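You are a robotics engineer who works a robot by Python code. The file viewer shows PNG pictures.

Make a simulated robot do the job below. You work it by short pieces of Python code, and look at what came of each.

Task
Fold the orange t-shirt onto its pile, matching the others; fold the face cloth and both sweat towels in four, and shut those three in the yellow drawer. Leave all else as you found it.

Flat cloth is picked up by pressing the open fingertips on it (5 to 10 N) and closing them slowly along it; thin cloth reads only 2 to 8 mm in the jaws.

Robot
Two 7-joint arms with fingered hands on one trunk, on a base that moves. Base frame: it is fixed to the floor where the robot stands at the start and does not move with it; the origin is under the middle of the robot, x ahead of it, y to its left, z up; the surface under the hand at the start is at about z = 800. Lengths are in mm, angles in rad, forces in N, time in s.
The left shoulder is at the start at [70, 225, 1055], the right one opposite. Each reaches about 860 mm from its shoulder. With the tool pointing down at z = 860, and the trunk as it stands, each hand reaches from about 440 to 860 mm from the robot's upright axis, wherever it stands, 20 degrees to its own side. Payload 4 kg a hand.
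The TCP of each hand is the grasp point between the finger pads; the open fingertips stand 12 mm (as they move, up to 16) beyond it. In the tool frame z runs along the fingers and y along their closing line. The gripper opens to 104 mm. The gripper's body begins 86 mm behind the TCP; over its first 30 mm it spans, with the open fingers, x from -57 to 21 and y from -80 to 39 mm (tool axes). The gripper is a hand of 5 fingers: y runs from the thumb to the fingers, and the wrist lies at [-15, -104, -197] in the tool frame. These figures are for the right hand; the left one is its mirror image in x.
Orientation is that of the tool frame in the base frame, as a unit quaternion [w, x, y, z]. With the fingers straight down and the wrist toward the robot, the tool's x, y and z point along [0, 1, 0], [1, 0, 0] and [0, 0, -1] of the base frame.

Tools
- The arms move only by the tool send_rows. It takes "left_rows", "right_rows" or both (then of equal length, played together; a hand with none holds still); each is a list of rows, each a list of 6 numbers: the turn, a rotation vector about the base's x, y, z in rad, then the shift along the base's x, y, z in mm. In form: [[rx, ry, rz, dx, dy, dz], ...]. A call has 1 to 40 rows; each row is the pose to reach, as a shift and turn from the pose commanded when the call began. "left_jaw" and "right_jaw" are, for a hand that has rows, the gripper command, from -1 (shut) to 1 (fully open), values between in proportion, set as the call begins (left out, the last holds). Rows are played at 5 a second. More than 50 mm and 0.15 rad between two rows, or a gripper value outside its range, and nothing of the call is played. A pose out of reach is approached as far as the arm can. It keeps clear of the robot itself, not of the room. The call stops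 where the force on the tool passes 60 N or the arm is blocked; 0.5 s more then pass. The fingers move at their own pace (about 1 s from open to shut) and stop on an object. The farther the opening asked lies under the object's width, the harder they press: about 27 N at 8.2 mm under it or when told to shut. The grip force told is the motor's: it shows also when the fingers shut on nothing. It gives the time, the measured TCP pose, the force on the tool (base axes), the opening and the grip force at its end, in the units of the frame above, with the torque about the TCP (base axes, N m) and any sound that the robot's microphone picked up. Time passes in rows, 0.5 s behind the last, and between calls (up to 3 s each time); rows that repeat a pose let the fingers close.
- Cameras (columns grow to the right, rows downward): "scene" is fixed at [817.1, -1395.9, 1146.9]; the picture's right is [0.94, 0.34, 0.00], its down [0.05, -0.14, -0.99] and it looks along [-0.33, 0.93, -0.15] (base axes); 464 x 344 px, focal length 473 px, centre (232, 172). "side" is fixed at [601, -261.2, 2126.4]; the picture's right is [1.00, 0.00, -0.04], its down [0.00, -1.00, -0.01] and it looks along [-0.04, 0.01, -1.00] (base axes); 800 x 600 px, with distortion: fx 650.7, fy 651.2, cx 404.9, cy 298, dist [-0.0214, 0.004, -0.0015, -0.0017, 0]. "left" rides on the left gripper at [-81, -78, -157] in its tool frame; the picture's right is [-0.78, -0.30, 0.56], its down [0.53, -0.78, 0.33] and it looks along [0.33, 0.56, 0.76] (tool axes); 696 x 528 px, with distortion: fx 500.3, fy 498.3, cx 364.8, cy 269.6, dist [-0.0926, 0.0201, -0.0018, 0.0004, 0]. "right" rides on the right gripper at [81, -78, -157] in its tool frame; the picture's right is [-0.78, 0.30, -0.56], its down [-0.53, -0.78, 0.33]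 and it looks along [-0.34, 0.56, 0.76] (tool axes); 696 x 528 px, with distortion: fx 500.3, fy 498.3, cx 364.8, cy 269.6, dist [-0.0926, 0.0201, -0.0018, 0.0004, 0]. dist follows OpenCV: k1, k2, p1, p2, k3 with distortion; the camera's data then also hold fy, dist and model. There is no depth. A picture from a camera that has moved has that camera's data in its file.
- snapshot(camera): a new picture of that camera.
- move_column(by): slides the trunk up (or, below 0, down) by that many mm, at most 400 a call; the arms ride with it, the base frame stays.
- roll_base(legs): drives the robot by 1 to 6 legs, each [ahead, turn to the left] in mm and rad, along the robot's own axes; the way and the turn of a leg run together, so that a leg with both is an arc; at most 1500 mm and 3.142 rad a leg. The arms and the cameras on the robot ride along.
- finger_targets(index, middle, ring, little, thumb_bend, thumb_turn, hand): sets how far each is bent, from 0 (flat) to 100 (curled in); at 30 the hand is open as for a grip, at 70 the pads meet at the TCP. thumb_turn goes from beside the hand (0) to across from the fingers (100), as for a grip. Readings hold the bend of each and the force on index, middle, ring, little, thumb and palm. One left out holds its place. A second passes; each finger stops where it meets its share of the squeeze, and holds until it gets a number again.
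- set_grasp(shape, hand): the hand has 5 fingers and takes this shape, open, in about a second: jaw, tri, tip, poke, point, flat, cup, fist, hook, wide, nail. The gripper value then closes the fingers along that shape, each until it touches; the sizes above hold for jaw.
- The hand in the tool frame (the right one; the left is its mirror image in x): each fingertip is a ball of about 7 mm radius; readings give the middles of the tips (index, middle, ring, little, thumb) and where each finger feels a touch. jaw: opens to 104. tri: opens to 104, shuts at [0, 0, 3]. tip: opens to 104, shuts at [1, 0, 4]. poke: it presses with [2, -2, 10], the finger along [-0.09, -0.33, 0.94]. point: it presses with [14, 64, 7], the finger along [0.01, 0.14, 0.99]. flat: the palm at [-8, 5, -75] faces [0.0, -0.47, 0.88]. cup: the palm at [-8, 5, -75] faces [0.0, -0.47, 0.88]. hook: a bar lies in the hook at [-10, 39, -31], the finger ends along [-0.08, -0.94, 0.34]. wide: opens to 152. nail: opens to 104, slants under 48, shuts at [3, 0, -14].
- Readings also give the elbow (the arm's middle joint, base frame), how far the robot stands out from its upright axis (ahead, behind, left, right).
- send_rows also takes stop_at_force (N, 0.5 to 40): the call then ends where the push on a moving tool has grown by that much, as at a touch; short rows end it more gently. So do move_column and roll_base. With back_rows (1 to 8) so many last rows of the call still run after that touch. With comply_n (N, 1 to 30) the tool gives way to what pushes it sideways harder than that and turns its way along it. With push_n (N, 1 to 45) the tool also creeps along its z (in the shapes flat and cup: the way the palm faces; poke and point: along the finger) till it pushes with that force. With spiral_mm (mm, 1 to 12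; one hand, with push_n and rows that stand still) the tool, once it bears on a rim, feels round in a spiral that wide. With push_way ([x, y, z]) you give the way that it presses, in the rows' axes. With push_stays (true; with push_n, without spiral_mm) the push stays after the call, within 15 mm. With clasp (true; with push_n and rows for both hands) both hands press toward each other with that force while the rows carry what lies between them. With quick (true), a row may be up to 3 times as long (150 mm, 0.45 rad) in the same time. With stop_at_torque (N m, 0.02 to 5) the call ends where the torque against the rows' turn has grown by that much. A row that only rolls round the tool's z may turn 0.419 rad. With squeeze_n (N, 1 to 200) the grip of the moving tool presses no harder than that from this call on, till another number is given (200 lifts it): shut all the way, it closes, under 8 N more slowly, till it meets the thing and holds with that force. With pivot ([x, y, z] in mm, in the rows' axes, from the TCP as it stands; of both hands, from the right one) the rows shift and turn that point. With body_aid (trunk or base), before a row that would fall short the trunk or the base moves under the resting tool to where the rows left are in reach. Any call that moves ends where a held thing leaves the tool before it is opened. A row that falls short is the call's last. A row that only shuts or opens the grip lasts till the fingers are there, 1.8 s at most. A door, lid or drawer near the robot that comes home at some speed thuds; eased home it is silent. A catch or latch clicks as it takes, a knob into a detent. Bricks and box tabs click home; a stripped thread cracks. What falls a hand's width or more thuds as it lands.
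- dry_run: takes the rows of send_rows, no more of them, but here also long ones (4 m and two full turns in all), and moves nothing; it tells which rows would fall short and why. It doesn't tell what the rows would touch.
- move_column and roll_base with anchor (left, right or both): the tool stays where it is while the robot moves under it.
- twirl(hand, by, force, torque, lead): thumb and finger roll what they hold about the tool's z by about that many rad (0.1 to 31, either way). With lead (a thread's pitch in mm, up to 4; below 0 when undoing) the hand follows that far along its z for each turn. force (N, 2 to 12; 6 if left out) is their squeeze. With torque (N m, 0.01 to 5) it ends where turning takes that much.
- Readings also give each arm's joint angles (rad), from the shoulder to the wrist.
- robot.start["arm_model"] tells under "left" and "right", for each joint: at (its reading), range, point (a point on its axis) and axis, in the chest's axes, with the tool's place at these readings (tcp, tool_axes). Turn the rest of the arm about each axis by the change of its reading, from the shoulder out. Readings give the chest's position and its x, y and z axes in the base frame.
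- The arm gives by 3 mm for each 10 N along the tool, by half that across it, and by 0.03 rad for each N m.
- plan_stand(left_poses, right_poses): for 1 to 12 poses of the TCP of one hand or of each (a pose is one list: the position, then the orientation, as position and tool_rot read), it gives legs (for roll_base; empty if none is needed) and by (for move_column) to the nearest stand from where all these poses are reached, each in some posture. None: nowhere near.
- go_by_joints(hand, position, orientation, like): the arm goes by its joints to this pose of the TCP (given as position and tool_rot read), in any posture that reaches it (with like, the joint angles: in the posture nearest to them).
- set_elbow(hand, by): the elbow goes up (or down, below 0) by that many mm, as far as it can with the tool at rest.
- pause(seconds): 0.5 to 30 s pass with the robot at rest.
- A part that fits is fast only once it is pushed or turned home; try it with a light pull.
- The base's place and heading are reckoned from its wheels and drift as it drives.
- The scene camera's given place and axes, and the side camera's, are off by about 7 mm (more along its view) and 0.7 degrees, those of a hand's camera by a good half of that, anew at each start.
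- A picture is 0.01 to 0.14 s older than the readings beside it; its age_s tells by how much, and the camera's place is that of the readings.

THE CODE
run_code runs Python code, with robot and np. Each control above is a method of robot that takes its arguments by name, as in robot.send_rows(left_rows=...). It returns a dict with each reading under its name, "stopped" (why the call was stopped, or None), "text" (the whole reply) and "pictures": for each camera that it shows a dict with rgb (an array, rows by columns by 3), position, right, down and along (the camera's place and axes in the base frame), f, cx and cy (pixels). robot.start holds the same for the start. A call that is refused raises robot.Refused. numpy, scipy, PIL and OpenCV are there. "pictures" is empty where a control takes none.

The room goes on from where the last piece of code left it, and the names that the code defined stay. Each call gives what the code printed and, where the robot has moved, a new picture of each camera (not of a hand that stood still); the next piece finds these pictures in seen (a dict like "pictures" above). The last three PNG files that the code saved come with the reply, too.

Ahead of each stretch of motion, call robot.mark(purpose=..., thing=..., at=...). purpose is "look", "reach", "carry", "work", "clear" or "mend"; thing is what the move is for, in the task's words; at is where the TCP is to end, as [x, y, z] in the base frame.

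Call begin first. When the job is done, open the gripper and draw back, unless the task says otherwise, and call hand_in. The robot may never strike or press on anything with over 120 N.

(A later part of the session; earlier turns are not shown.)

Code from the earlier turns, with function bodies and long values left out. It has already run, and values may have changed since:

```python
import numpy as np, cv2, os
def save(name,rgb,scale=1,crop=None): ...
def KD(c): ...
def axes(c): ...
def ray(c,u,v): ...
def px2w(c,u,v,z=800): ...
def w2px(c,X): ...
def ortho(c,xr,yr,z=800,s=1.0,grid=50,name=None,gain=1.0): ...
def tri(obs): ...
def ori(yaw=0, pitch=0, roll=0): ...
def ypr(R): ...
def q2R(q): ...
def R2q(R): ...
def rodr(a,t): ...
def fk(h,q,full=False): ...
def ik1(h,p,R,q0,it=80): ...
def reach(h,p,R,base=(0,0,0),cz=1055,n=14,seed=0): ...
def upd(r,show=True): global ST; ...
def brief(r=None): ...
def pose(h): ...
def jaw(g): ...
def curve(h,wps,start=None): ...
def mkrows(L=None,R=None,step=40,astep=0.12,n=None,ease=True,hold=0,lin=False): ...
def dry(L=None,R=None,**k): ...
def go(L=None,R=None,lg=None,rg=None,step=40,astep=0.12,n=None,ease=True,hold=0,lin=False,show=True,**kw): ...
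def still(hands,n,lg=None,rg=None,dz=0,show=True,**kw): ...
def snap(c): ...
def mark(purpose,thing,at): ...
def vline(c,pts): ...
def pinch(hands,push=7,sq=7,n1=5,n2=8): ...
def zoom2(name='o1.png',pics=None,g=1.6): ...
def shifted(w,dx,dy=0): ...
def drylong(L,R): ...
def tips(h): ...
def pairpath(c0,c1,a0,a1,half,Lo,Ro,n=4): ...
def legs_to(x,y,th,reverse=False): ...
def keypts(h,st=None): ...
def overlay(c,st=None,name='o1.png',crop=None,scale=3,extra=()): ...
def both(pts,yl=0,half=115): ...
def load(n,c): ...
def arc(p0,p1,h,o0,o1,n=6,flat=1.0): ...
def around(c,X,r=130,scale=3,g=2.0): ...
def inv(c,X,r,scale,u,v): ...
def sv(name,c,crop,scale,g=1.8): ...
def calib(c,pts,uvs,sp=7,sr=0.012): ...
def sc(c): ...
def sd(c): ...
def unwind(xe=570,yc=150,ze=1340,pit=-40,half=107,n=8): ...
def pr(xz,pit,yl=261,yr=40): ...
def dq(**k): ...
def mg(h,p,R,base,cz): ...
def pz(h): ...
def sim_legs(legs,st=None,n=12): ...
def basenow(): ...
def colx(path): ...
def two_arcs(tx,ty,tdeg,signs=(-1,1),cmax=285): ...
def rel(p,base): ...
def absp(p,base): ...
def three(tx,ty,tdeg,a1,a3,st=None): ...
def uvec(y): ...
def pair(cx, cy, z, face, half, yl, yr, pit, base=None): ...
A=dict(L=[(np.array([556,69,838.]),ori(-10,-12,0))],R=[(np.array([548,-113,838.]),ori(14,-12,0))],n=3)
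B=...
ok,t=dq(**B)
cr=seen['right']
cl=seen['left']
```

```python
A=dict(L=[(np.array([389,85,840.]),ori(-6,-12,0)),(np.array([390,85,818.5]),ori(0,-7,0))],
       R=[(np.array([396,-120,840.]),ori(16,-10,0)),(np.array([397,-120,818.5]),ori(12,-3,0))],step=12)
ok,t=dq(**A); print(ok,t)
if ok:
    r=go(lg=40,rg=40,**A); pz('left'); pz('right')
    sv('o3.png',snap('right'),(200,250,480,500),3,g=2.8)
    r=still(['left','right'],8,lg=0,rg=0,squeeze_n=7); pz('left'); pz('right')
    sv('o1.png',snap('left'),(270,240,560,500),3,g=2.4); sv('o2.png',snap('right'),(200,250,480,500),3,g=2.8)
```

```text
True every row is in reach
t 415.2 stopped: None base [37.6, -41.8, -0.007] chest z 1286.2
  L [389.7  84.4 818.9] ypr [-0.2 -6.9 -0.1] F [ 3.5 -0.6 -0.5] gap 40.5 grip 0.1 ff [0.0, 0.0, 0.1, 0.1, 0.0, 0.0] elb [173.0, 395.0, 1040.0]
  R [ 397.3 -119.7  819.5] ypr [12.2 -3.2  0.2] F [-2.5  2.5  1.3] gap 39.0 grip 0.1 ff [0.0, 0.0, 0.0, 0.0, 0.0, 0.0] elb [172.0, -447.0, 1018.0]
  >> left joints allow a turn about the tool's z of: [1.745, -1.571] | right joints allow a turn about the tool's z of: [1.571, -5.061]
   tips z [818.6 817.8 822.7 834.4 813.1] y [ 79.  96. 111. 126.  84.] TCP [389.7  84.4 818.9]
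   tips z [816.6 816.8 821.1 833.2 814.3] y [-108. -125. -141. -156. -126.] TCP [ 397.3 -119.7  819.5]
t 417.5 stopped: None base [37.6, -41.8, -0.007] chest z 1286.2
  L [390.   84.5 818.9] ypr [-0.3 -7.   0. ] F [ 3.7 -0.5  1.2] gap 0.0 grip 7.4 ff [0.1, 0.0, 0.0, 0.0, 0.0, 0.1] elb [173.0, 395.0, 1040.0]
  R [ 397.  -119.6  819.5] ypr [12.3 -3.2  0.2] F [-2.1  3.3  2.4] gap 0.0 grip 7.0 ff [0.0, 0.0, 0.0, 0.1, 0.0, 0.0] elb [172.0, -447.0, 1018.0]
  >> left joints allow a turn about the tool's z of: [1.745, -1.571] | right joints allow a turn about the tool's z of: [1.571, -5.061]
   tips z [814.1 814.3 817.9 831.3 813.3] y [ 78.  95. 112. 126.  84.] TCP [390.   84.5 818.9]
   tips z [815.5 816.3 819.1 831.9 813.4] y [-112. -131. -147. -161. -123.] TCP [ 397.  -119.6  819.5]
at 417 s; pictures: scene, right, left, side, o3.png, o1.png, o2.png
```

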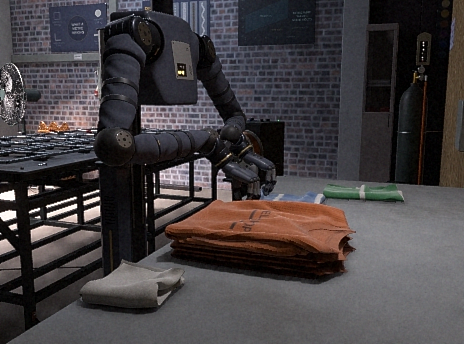

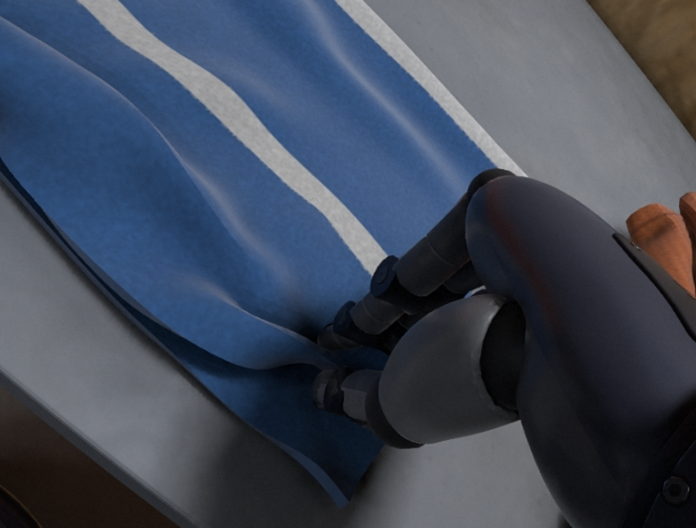

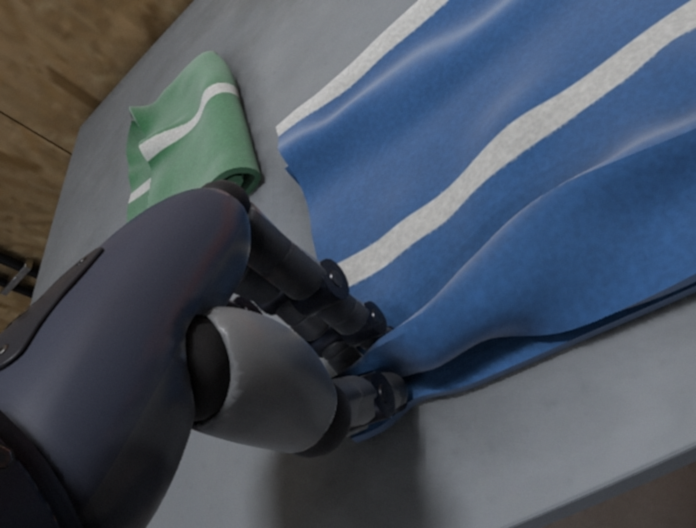

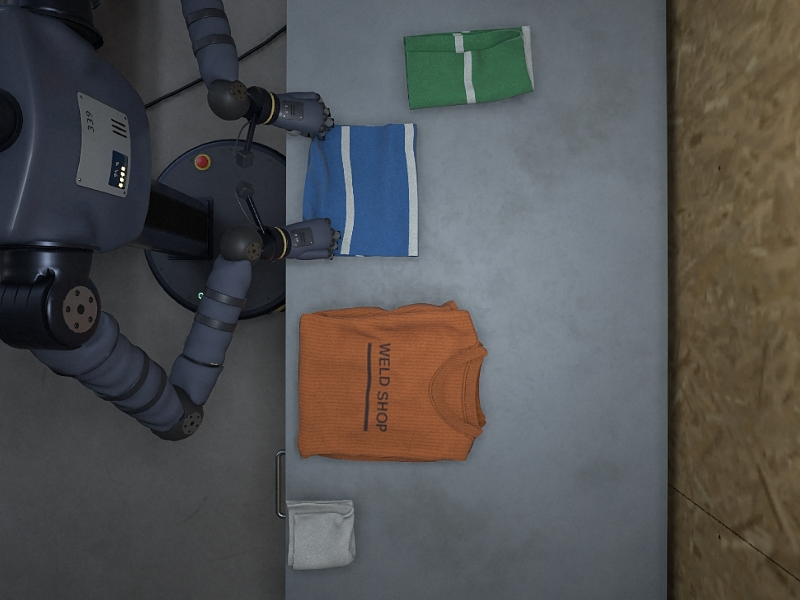

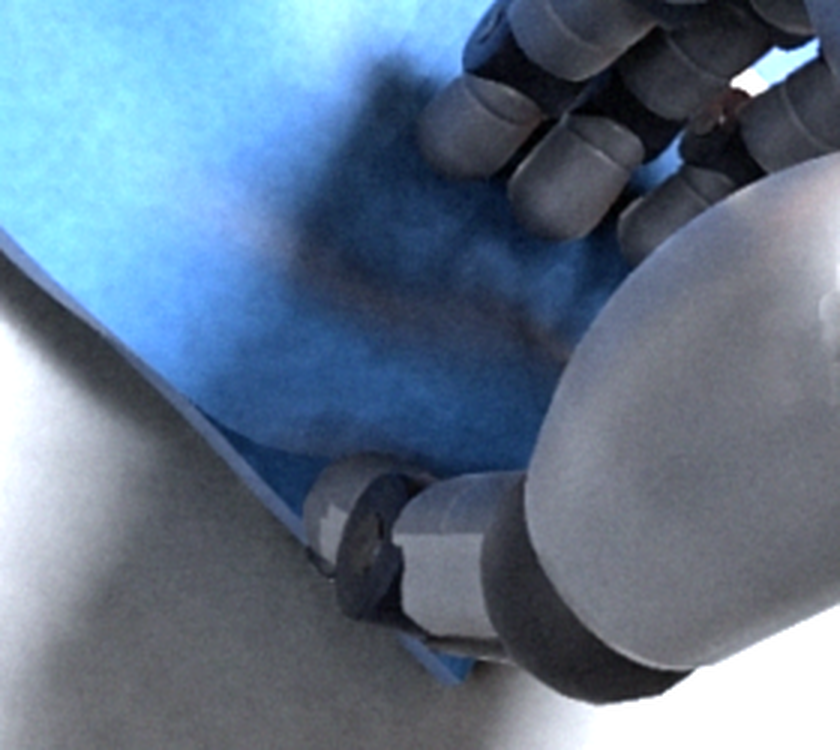

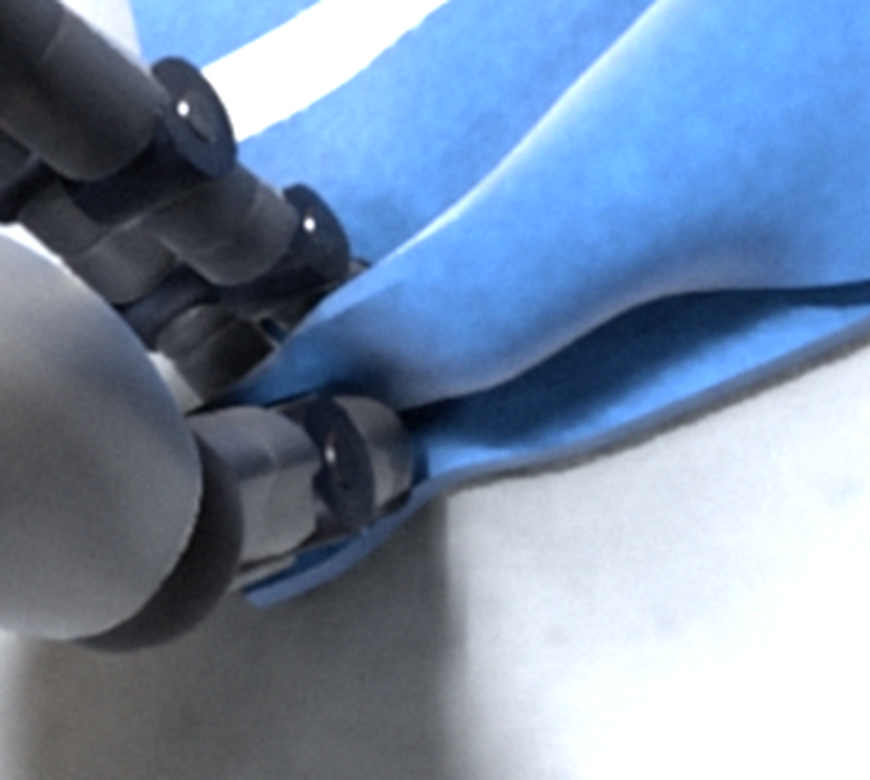

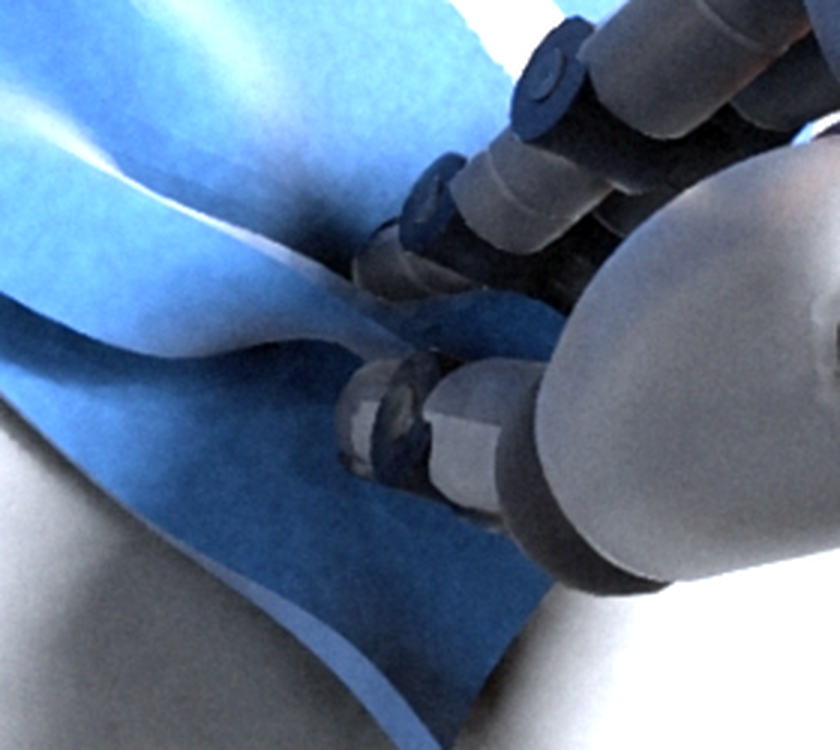

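```python
xz=[(402,845,-10,0.3),(465,908,-14,1),(560,990,-20,1),(650,1035,-25,1),(755,1030,-28,1)]
Ls=[(np.array([x,85+1*k,z]),ori(-4,p,0)) for x,z,p,k in xz]; Rs=[(np.array([x+4,-120-6*k,z]),ori(14,p,0)) for x,z,p,k in xz]
ok,t=dq(L=Ls,R=Rs,step=25); print(ok,t)
if ok:
    mark('mend','blue sweat towel',[757,-20,1030])
    r=go(L=Ls[:2],R=Rs[:2],step=18,squeeze_n=14)
    sv('o2.png',snap('left'),(200,150,696,528),2,g=2.2); sv('o3.png',snap('right'),(0,150,500,528),2,g=2.4)
```

```text
True every row is in reach
t 419.7 stopped: None base [37.6, -41.8, -0.007] chest z 1287.3
  L [465.4  86.1 907.3] ypr [ -3.7 -14.1  -0. ] F [ 2.1 -1.5 -1.1] gap 0.0 grip 14.3 ff [0.0, 0.0, 0.0, 0.0, 0.0, 0.0] elb [215.0, 404.0, 1064.0]
  R [ 469.4 -126.7  907.4] ypr [ 13.4 -14.   -0.1] F [-1.7  1.8 -2. ] gap 0.0 grip 14.1 ff [0.0, 0.1, 0.0, 0.1, 0.0, 0.0] elb [206.0, -460.0, 1039.0]
  >> left joints allow a turn about the tool's z of: [5.236, -1.396] | right joints allow a turn about the tool's z of: [1.396, -5.236]
at 420 s; pictures: scene, right, left, side, o2.png, o3.png
```

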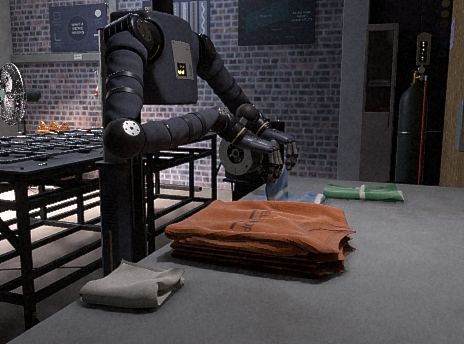

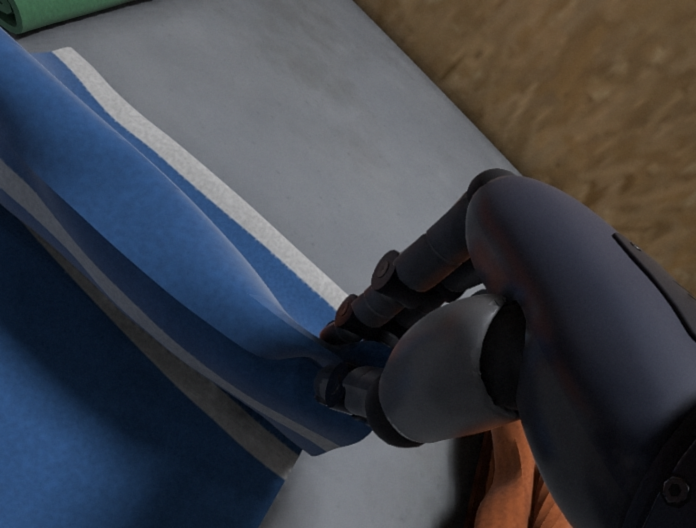

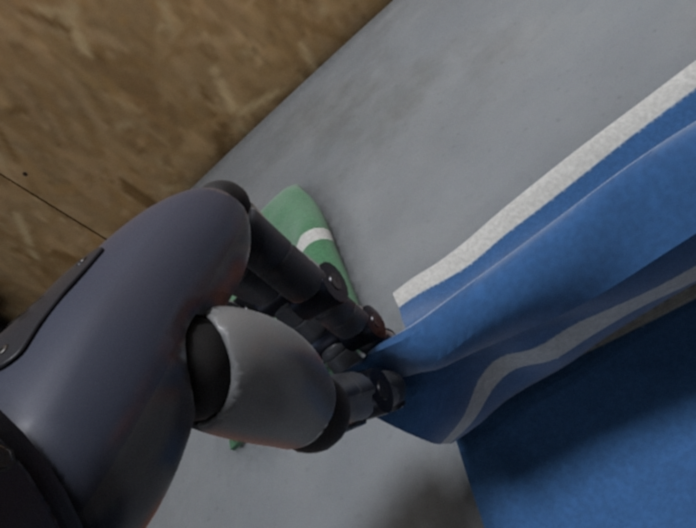

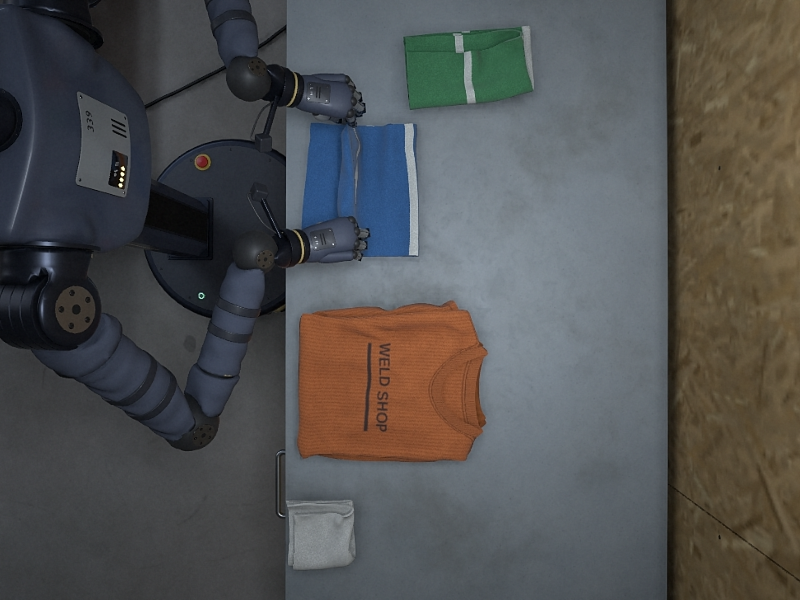

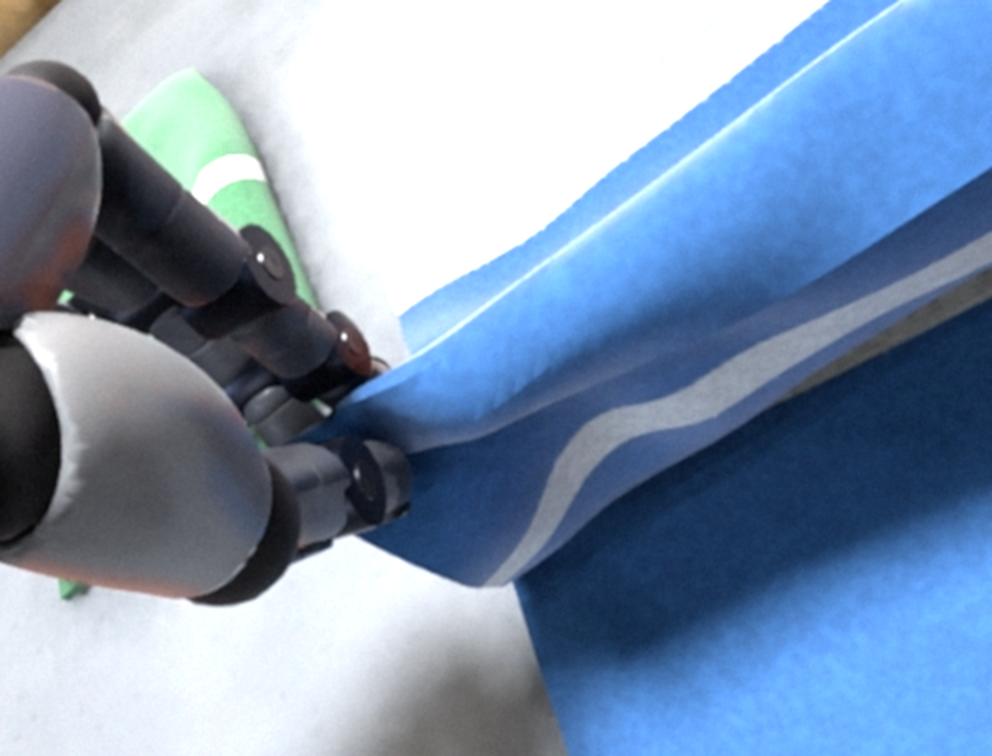

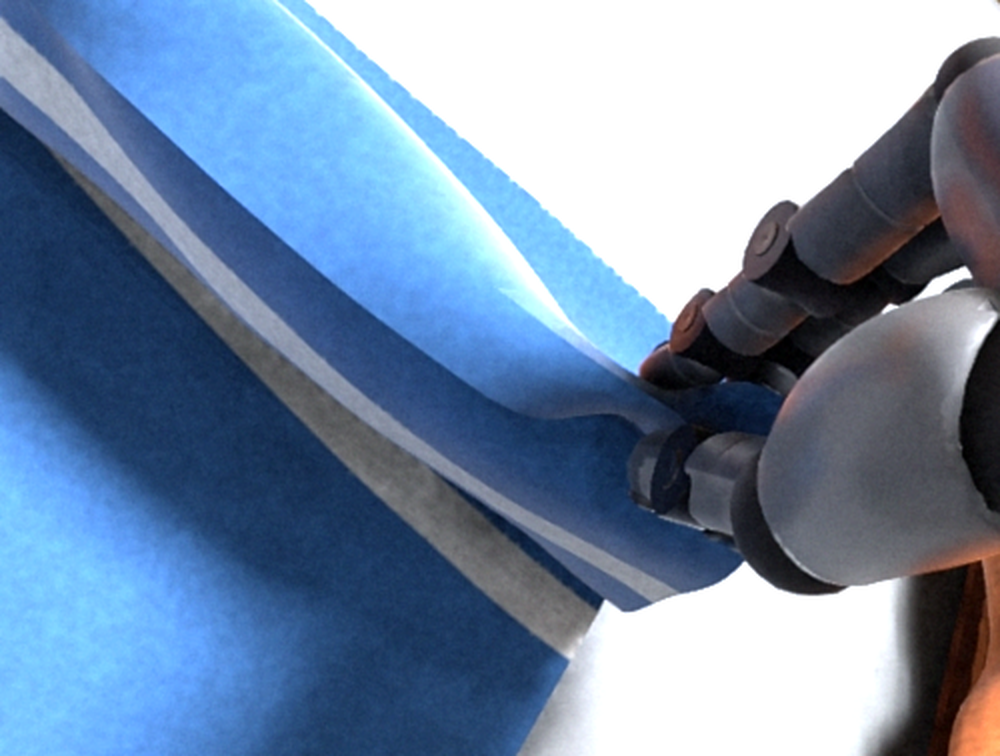

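```python
r=go(L=Ls[2:],R=Rs[2:],step=28)
D=sd(snap('side')); sv('o1.png',D,(270,100,540,290),4); sv('o2.png',snap('scene'),(250,100,410,240),6)
```

```text
t 423.2 stopped: None base [37.6, -41.8, -0.007] chest z 1287.0
  L [ 754.8   86.  1030.2] ypr [ -4.1 -28.    0.2] F [ 3.1 -1.4 -1. ] gap 0.0 grip 14.4 ff [0.0, 0.1, 0.0, 0.0, 0.1, 0.0] elb [352.0, 330.0, 1116.0]
  R [ 759.9 -125.7 1028.9] ypr [ 14.3 -27.9  -0.1] F [-0.7  2.9  0.1] gap 0.0 grip 14.2 ff [0.0, 0.0, 0.1, 0.0, 0.1, 0.0] elb [353.0, -387.0, 1104.0]
  >> left joints allow a turn about the tool's z of: [0.873, -2.618] | right joints allow a turn about the tool's z of: [2.443, -0.698]
at 424 s; pictures: scene, right, left, side, o1.png, o2.png
```

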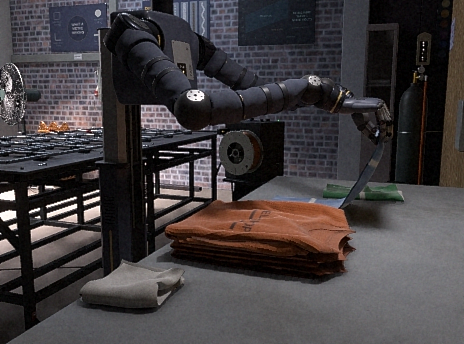

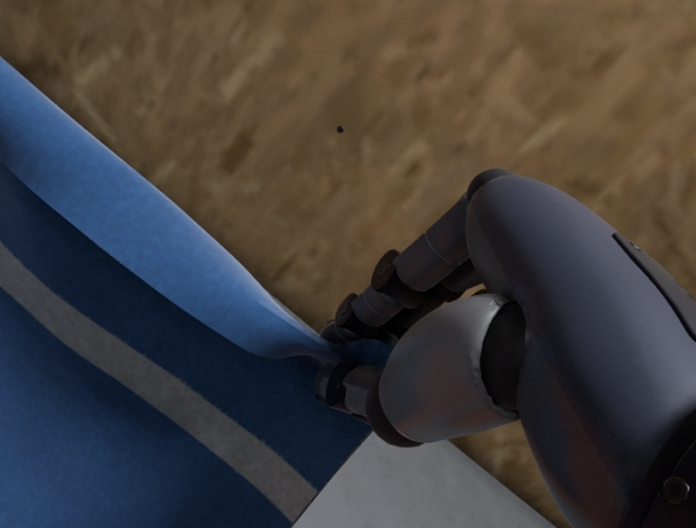

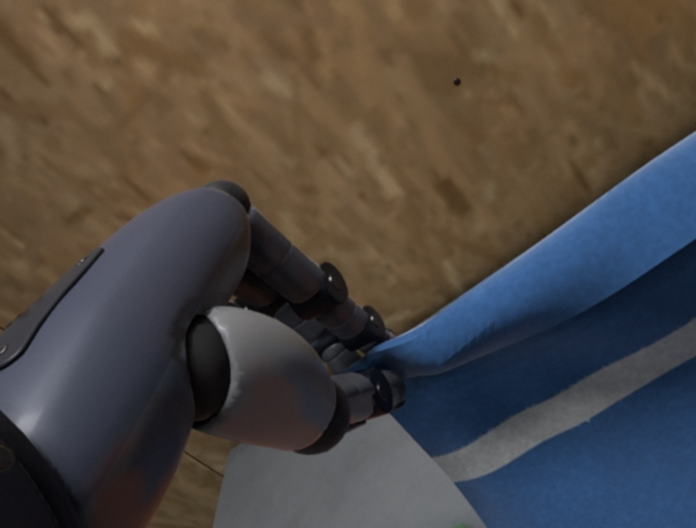

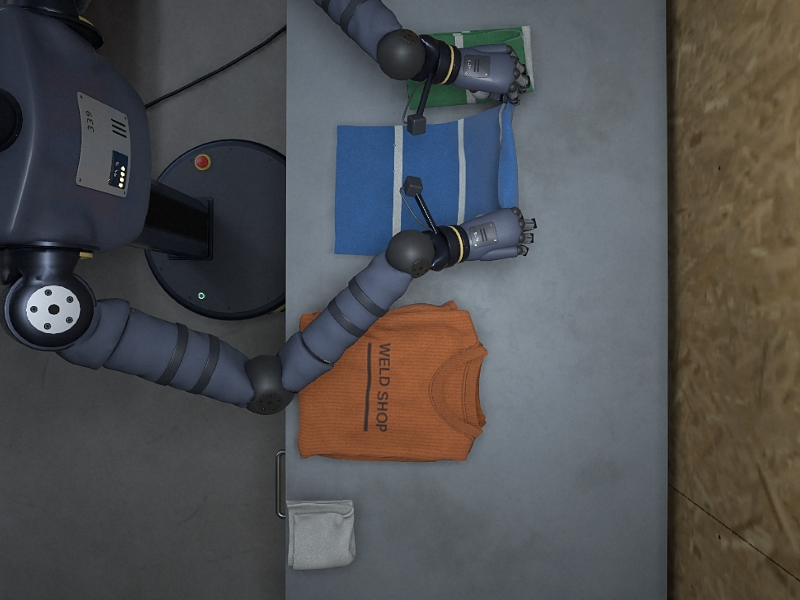

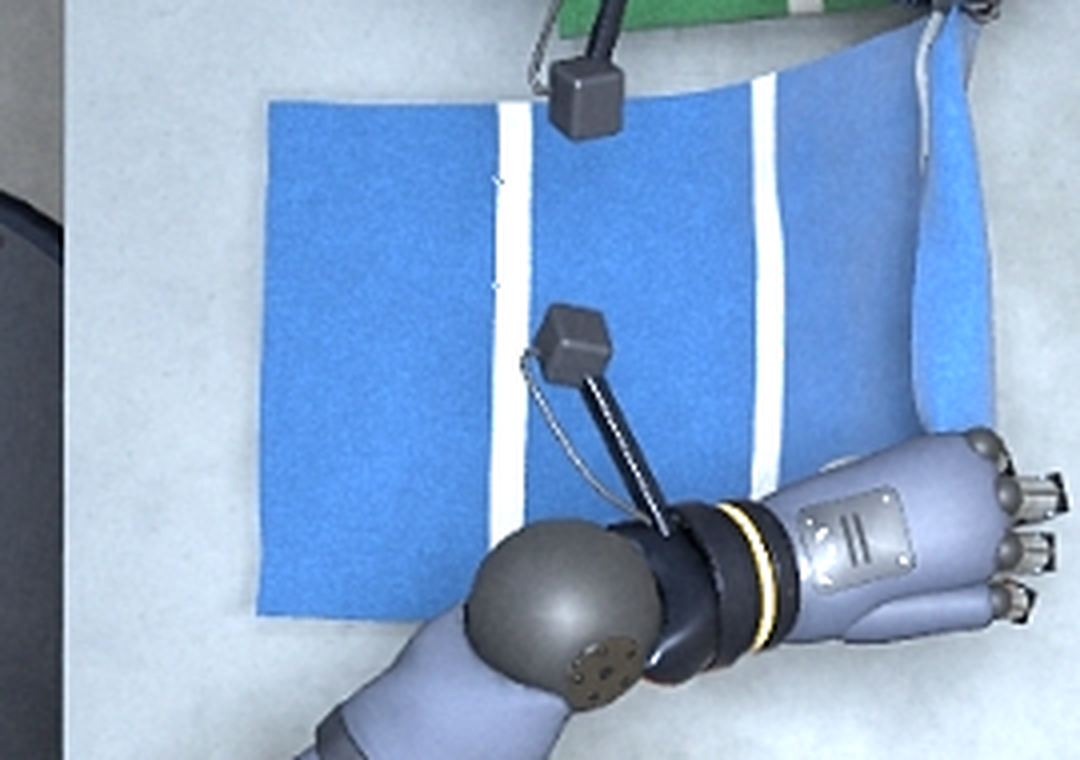

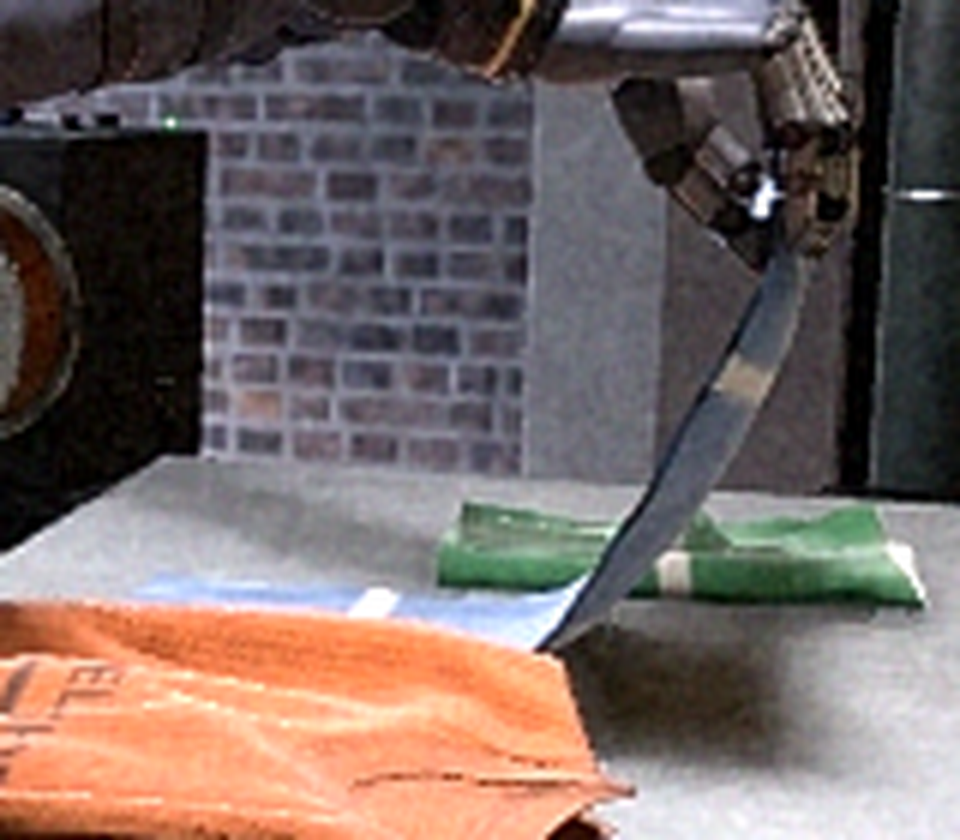

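```python
for nm,(u,v) in dict(NL=(337,125.3),NR=(334.5,253.5),s1L=(398.5,125.5),s1R=(396.5,233)).items(): print(nm,np.round(px2w(D,u,v,804)))
xz=[(700,1032,-24),(635,988,-18),(580,936,-10),(530,886,-4),(498,853,2)]
Ls=[(np.array([x+2,86,z]),ori(-5,p,0)) for x,z,p in xz]; Rs=[(np.array([x-2,-126,z]),ori(13,p,0)) for x,z,p in xz]
ok,t=dq(L=Ls+[(np.array([465,86,832.]),ori(-5,8,0)),(np.array([430,86,870.]),ori(-6,8,0))],R=Rs+[(np.array([461,-126,832.]),ori(13,8,0)),(np.array([425,-126,870.]),ori(18,8,0))],step=28); print(ok,t)
if ok:
    mark('work','blue sweat towel',[498,-20,853])
    r=go(L=Ls,R=Rs,step=25)
    sv('o1.png',snap('side'),(300,100,510,290),5)
```

```text
NL [424. 103. 804.]
NR [ 419. -160.  804.]
s1L [550. 101. 804.]
s1R [ 546. -118.  804.]
True every row is in reach
t 428.3 stopped: None base [37.6, -41.8, -0.007] chest z 1286.4
  L [499.7  86.  852.5] ypr [-4.9  1.9 -0.1] F [0.3 0.1 0.1] gap 0.0 grip 13.8 ff [0.0, 0.0, 0.1, 0.2, 0.0, 0.1] elb [254.0, 382.0, 1064.0]
  R [ 495.2 -125.9  853.9] ypr [12.7  2.1 -0.2] F [0.  2.5 2. ] gap 0.0 grip 14.0 ff [0.0, 0.0, 0.0, 0.0, 0.0, 0.0] elb [249.0, -431.0, 1038.0]
  >> left joints allow a turn about the tool's z of: [4.014, -1.047] | right joints allow a turn about the tool's z of: [1.396, -3.84]
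at 428 s; pictures: scene, right, left, side, o1.png
```

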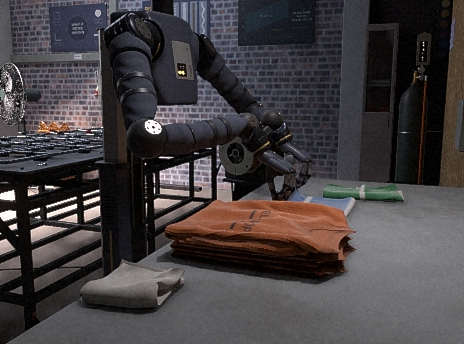

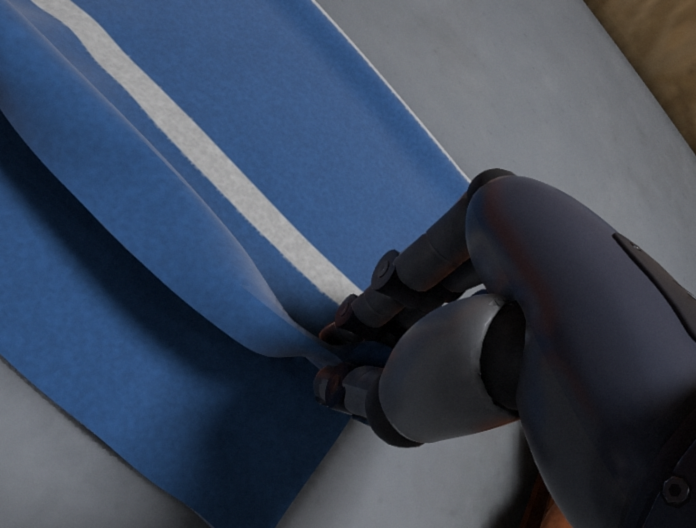

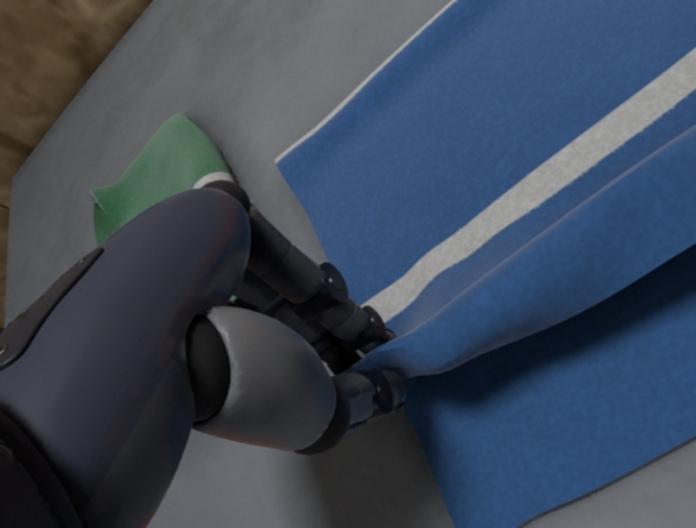

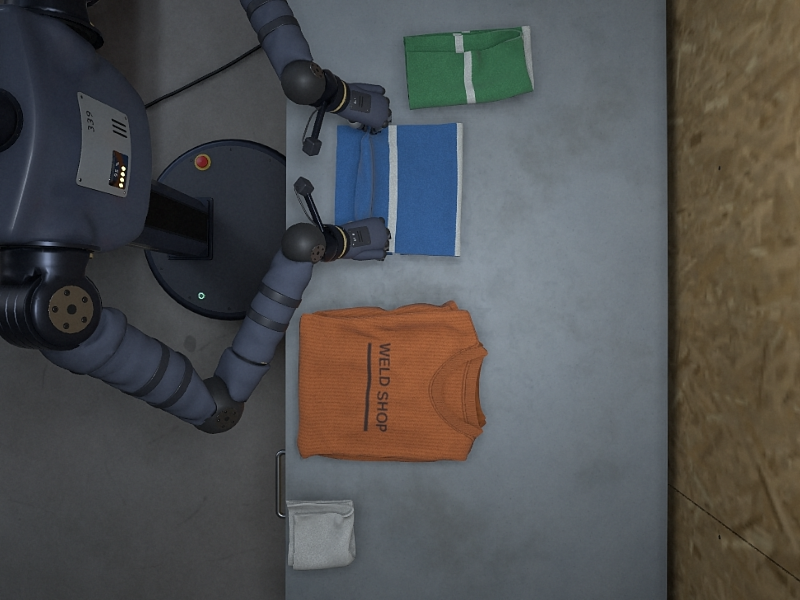

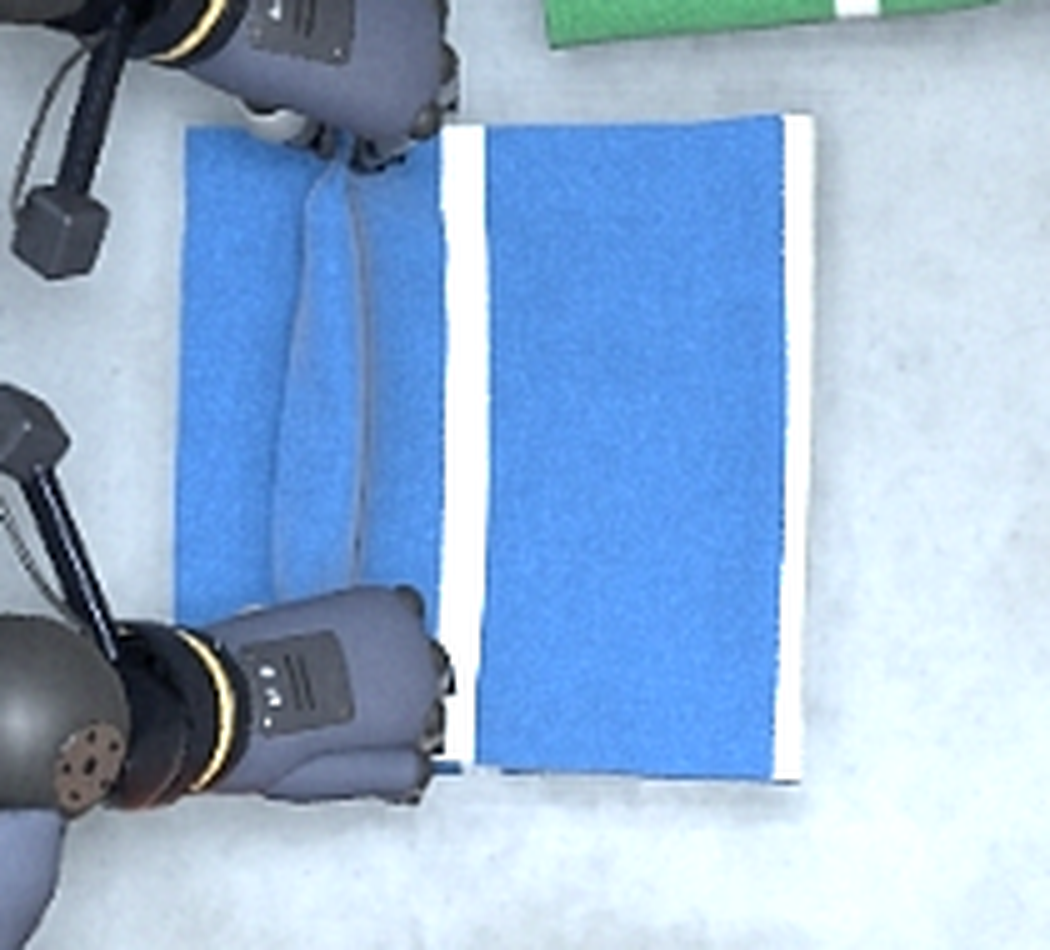

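```python
r=go(L=[(np.array([469,86,843.]),ori(-5,14,0))],R=[(np.array([465,-127,843.]),ori(13,14,0))],step=8)
sv('o2.png',snap('side'),(300,100,510,290),4)
if not r['stopped']:
    mark('clear','blue sweat towel',[450,-20,885])
    r=go(L=[(np.array([466,86,850.]),ori(-5,14,0)),(np.array([450,84,885.]),ori(-18,10,0))],R=[(np.array([462,-127,850.]),ori(13,14,0)),(np.array([446,-127,885.]),ori(30,8,0))],lg=52,rg=52,n=6)
    sv('o1.png',snap('side'),(300,100,510,290),5)
```

```text
t 430.1 stopped: None base [37.6, -41.8, -0.007] chest z 1287.2
  L [468.8  86.4 843.3] ypr [-4.9 14.   0.2] F [-0.3 -0.7  0.6] gap 0.0 grip 13.7 ff [0.0, 0.0, 0.0, 0.0, 0.0, 0.0] elb [265.0, 376.0, 1068.0]
  R [ 464.3 -126.9  842.7] ypr [13.3 14.2  0. ] F [-0.5  1.8  0.8] gap 0.0 grip 13.8 ff [0.0, 0.1, 0.0, 0.0, 0.0, 0.1] elb [261.0, -423.0, 1041.0]
  >> left joints allow a turn about the tool's z of: [3.84, -0.873] | right joints allow a turn about the tool's z of: [0.873, -3.665]
t 431.6 stopped: None base [37.6, -41.8, -0.007] chest z 1287.2
  L [450.5  83.6 885.8] ypr [-18.2  10.1   0.2] F [0.7 0.5 0.3] gap 51.5 grip 0.0 ff [0.0, 0.1, 0.0, 0.0, 0.0, 0.0] elb [260.0, 401.0, 1088.0]
  R [ 446.4 -127.5  885.3] ypr [29.9  7.7  0. ] F [-0.5  1.5  0.1] gap 52.2 grip 0.1 ff [0.0, 0.0, 0.0, 0.0, 0.0, 0.0] elb [254.0, -458.0, 1063.0]
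  >> left joints allow a turn about the tool's z of: [3.84, -0.873] | right joints allow a turn about the tool's z of: [1.047, -3.84]
at 432 s; pictures: scene, right, left, side, o2.png, o1.png
```

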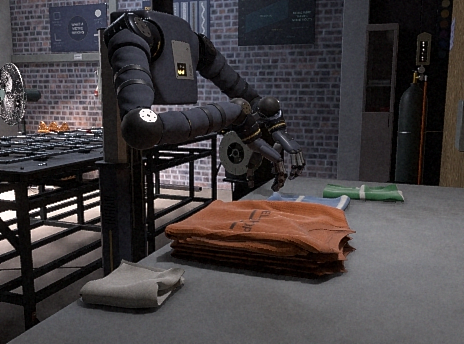

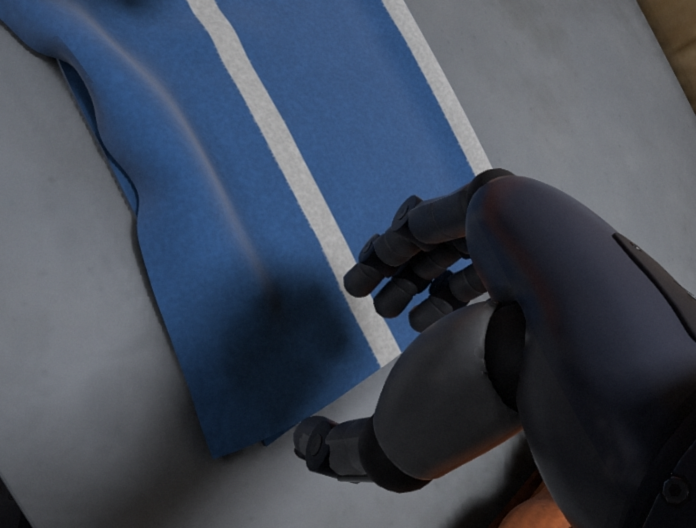

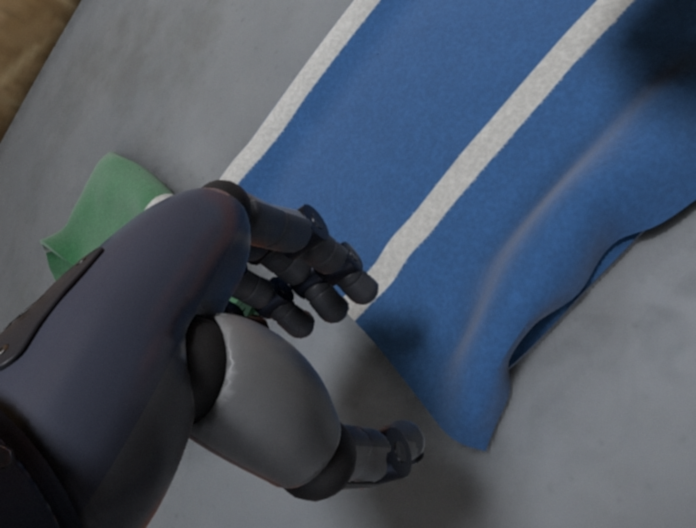

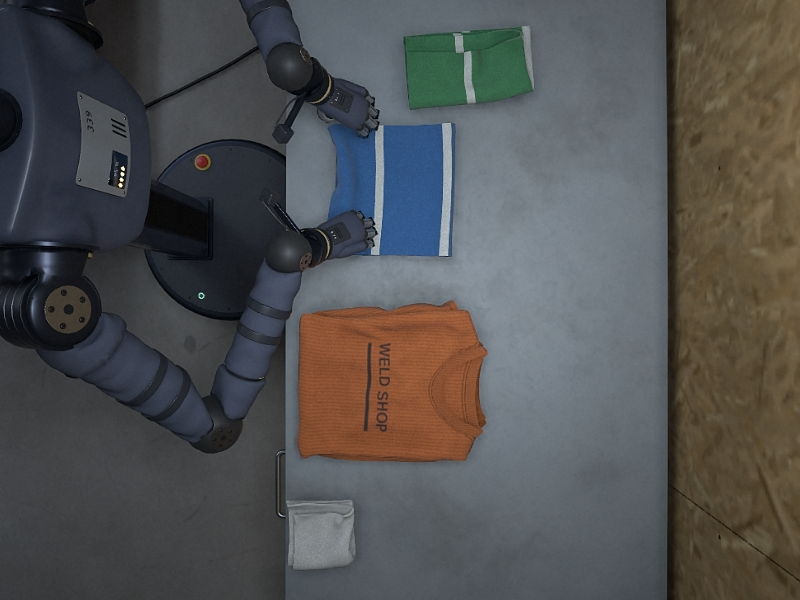

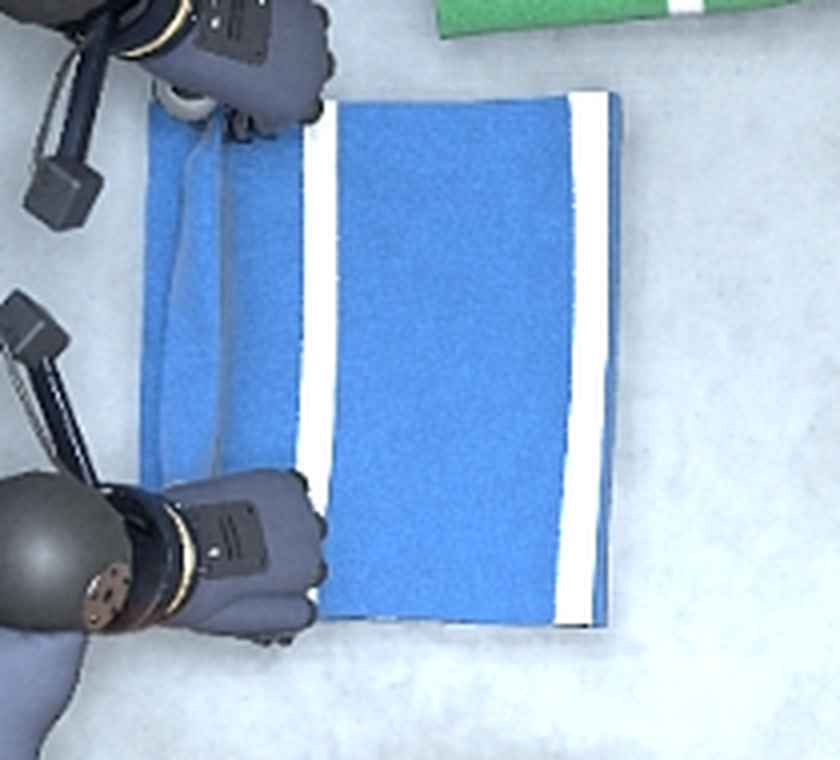

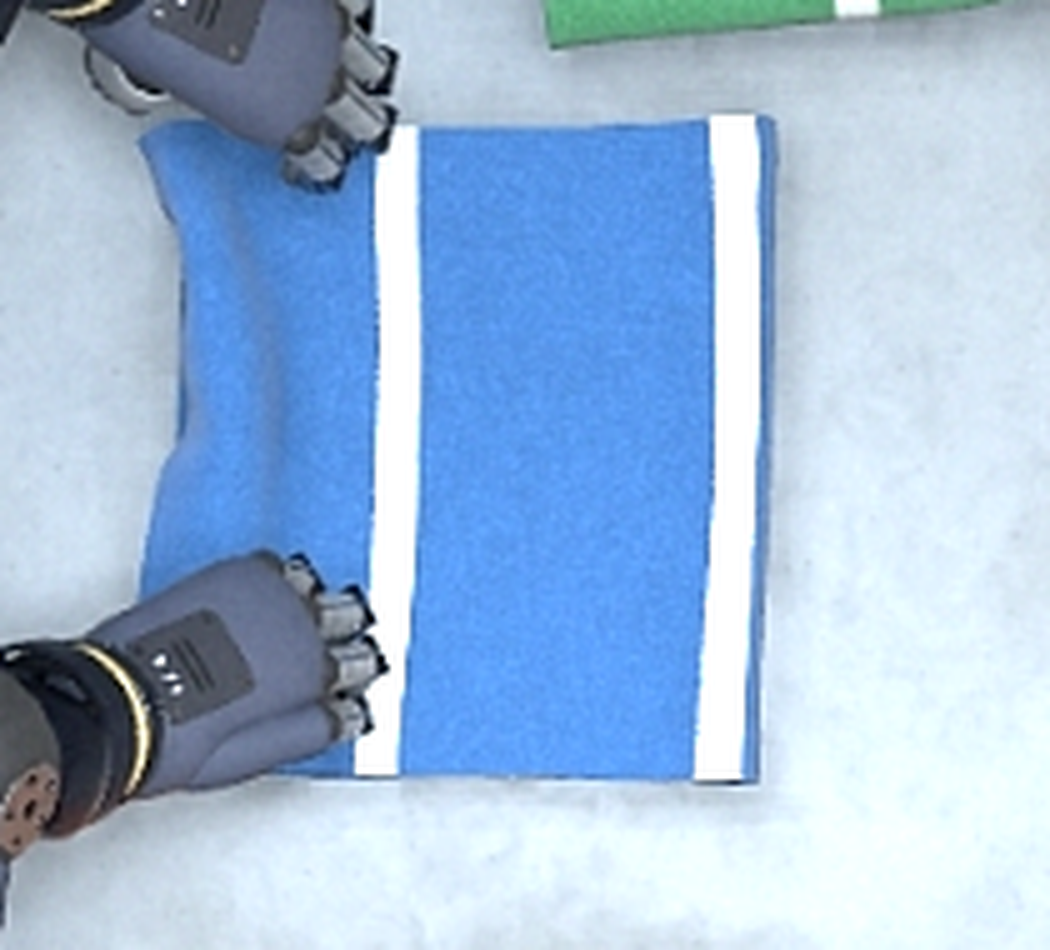

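```python
cr=seen['right']; cl=seen['left']; D=sd(seen['side'])
print('R top corner',np.round(px2w(cr,216,458,805)),'R bottom corner',np.round(px2w(cr,265,446,802)),'edge',np.round(px2w(cr,385,366,807)),'L corner',np.round(px2w(cl,487,451,805)),'left edge',np.round(px2w(cl,357,320,807)))
print('far',np.round(px2w(D,452,256,810)),np.round(px2w(D,455,123,810)))
A=dict(L=[(np.array([560,30,900.]),ori(-52,4,0)),(np.array([625,-95,880.]),ori(-84,-1,0)),(np.array([628,-122,845.]),ori(-90,-2,0))],
       R=[(np.array([442,-128,885.]),ori(58,3,0)),(np.array([440,-124,868.]),ori(84,-1,0)),(np.array([440,-122,845.]),ori(90,-2,0))])
ok,t=dq(**A); print(ok,t)
A2=dict(L=A['L']+[(np.array([628,-122,812.]),ori(-90,-2,0)),(np.array([630,-20,915.]),ori(-90,-15,0)),(np.array([632,75,838.]),ori(-90,-32,0)),(np.array([632,130,850.]),ori(-90,-20,0))],
        R=A['R']+[(np.array([440,-122,812.]),ori(90,-2,0)),(np.array([442,-20,915.]),ori(90,12,0)),(np.array([444,75,838.]),ori(90,30,0)),(np.array([444,130,850.]),ori(90,18,0))],step=50,astep=0.15)
ok2,t=dq(**A2); print(ok2,t)
if ok and ok2:
    mark('reach','blue sweat towel',[534,-122,816])
    r=go(lg=42,rg=42,**A)
```

```text
R top corner [ 395. -144.  805.] R bottom corner [ 419. -154.  802.] edge [ 500. -158.  807.] L corner [407. 100. 805.] left edge [508. 103. 807.]
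far [ 658. -166.  810.] [665. 104. 810.]
True every row is in reach
True every row is in reach
t 435.0 stopped: None base [37.6, -41.8, -0.007] chest z 1287.1
  L [ 627.2 -121.6  844.7] ypr [-89.9  -1.8  -0.7] F [ 1.7 -3.1  0.5] gap 41.2 grip 0.1 ff [0.0, 0.1, 0.0, 0.0, 0.0, 0.1] elb [392.0, 152.0, 1117.0]
  R [ 440.4 -120.9  844.9] ypr [90.1 -1.9  0.2] F [-2.8  1.6  4.4] gap 43.0 grip 0.0 ff [0.0, 0.0, 0.0, 0.0, 0.0, 0.0] elb [277.0, -478.0, 1101.0]
  >> left joints allow a turn about the tool's z of: [0.175, -2.094] | right joints allow a turn about the tool's z of: [2.793, -2.967]
at 435 s; pictures: scene, right, left, side
```

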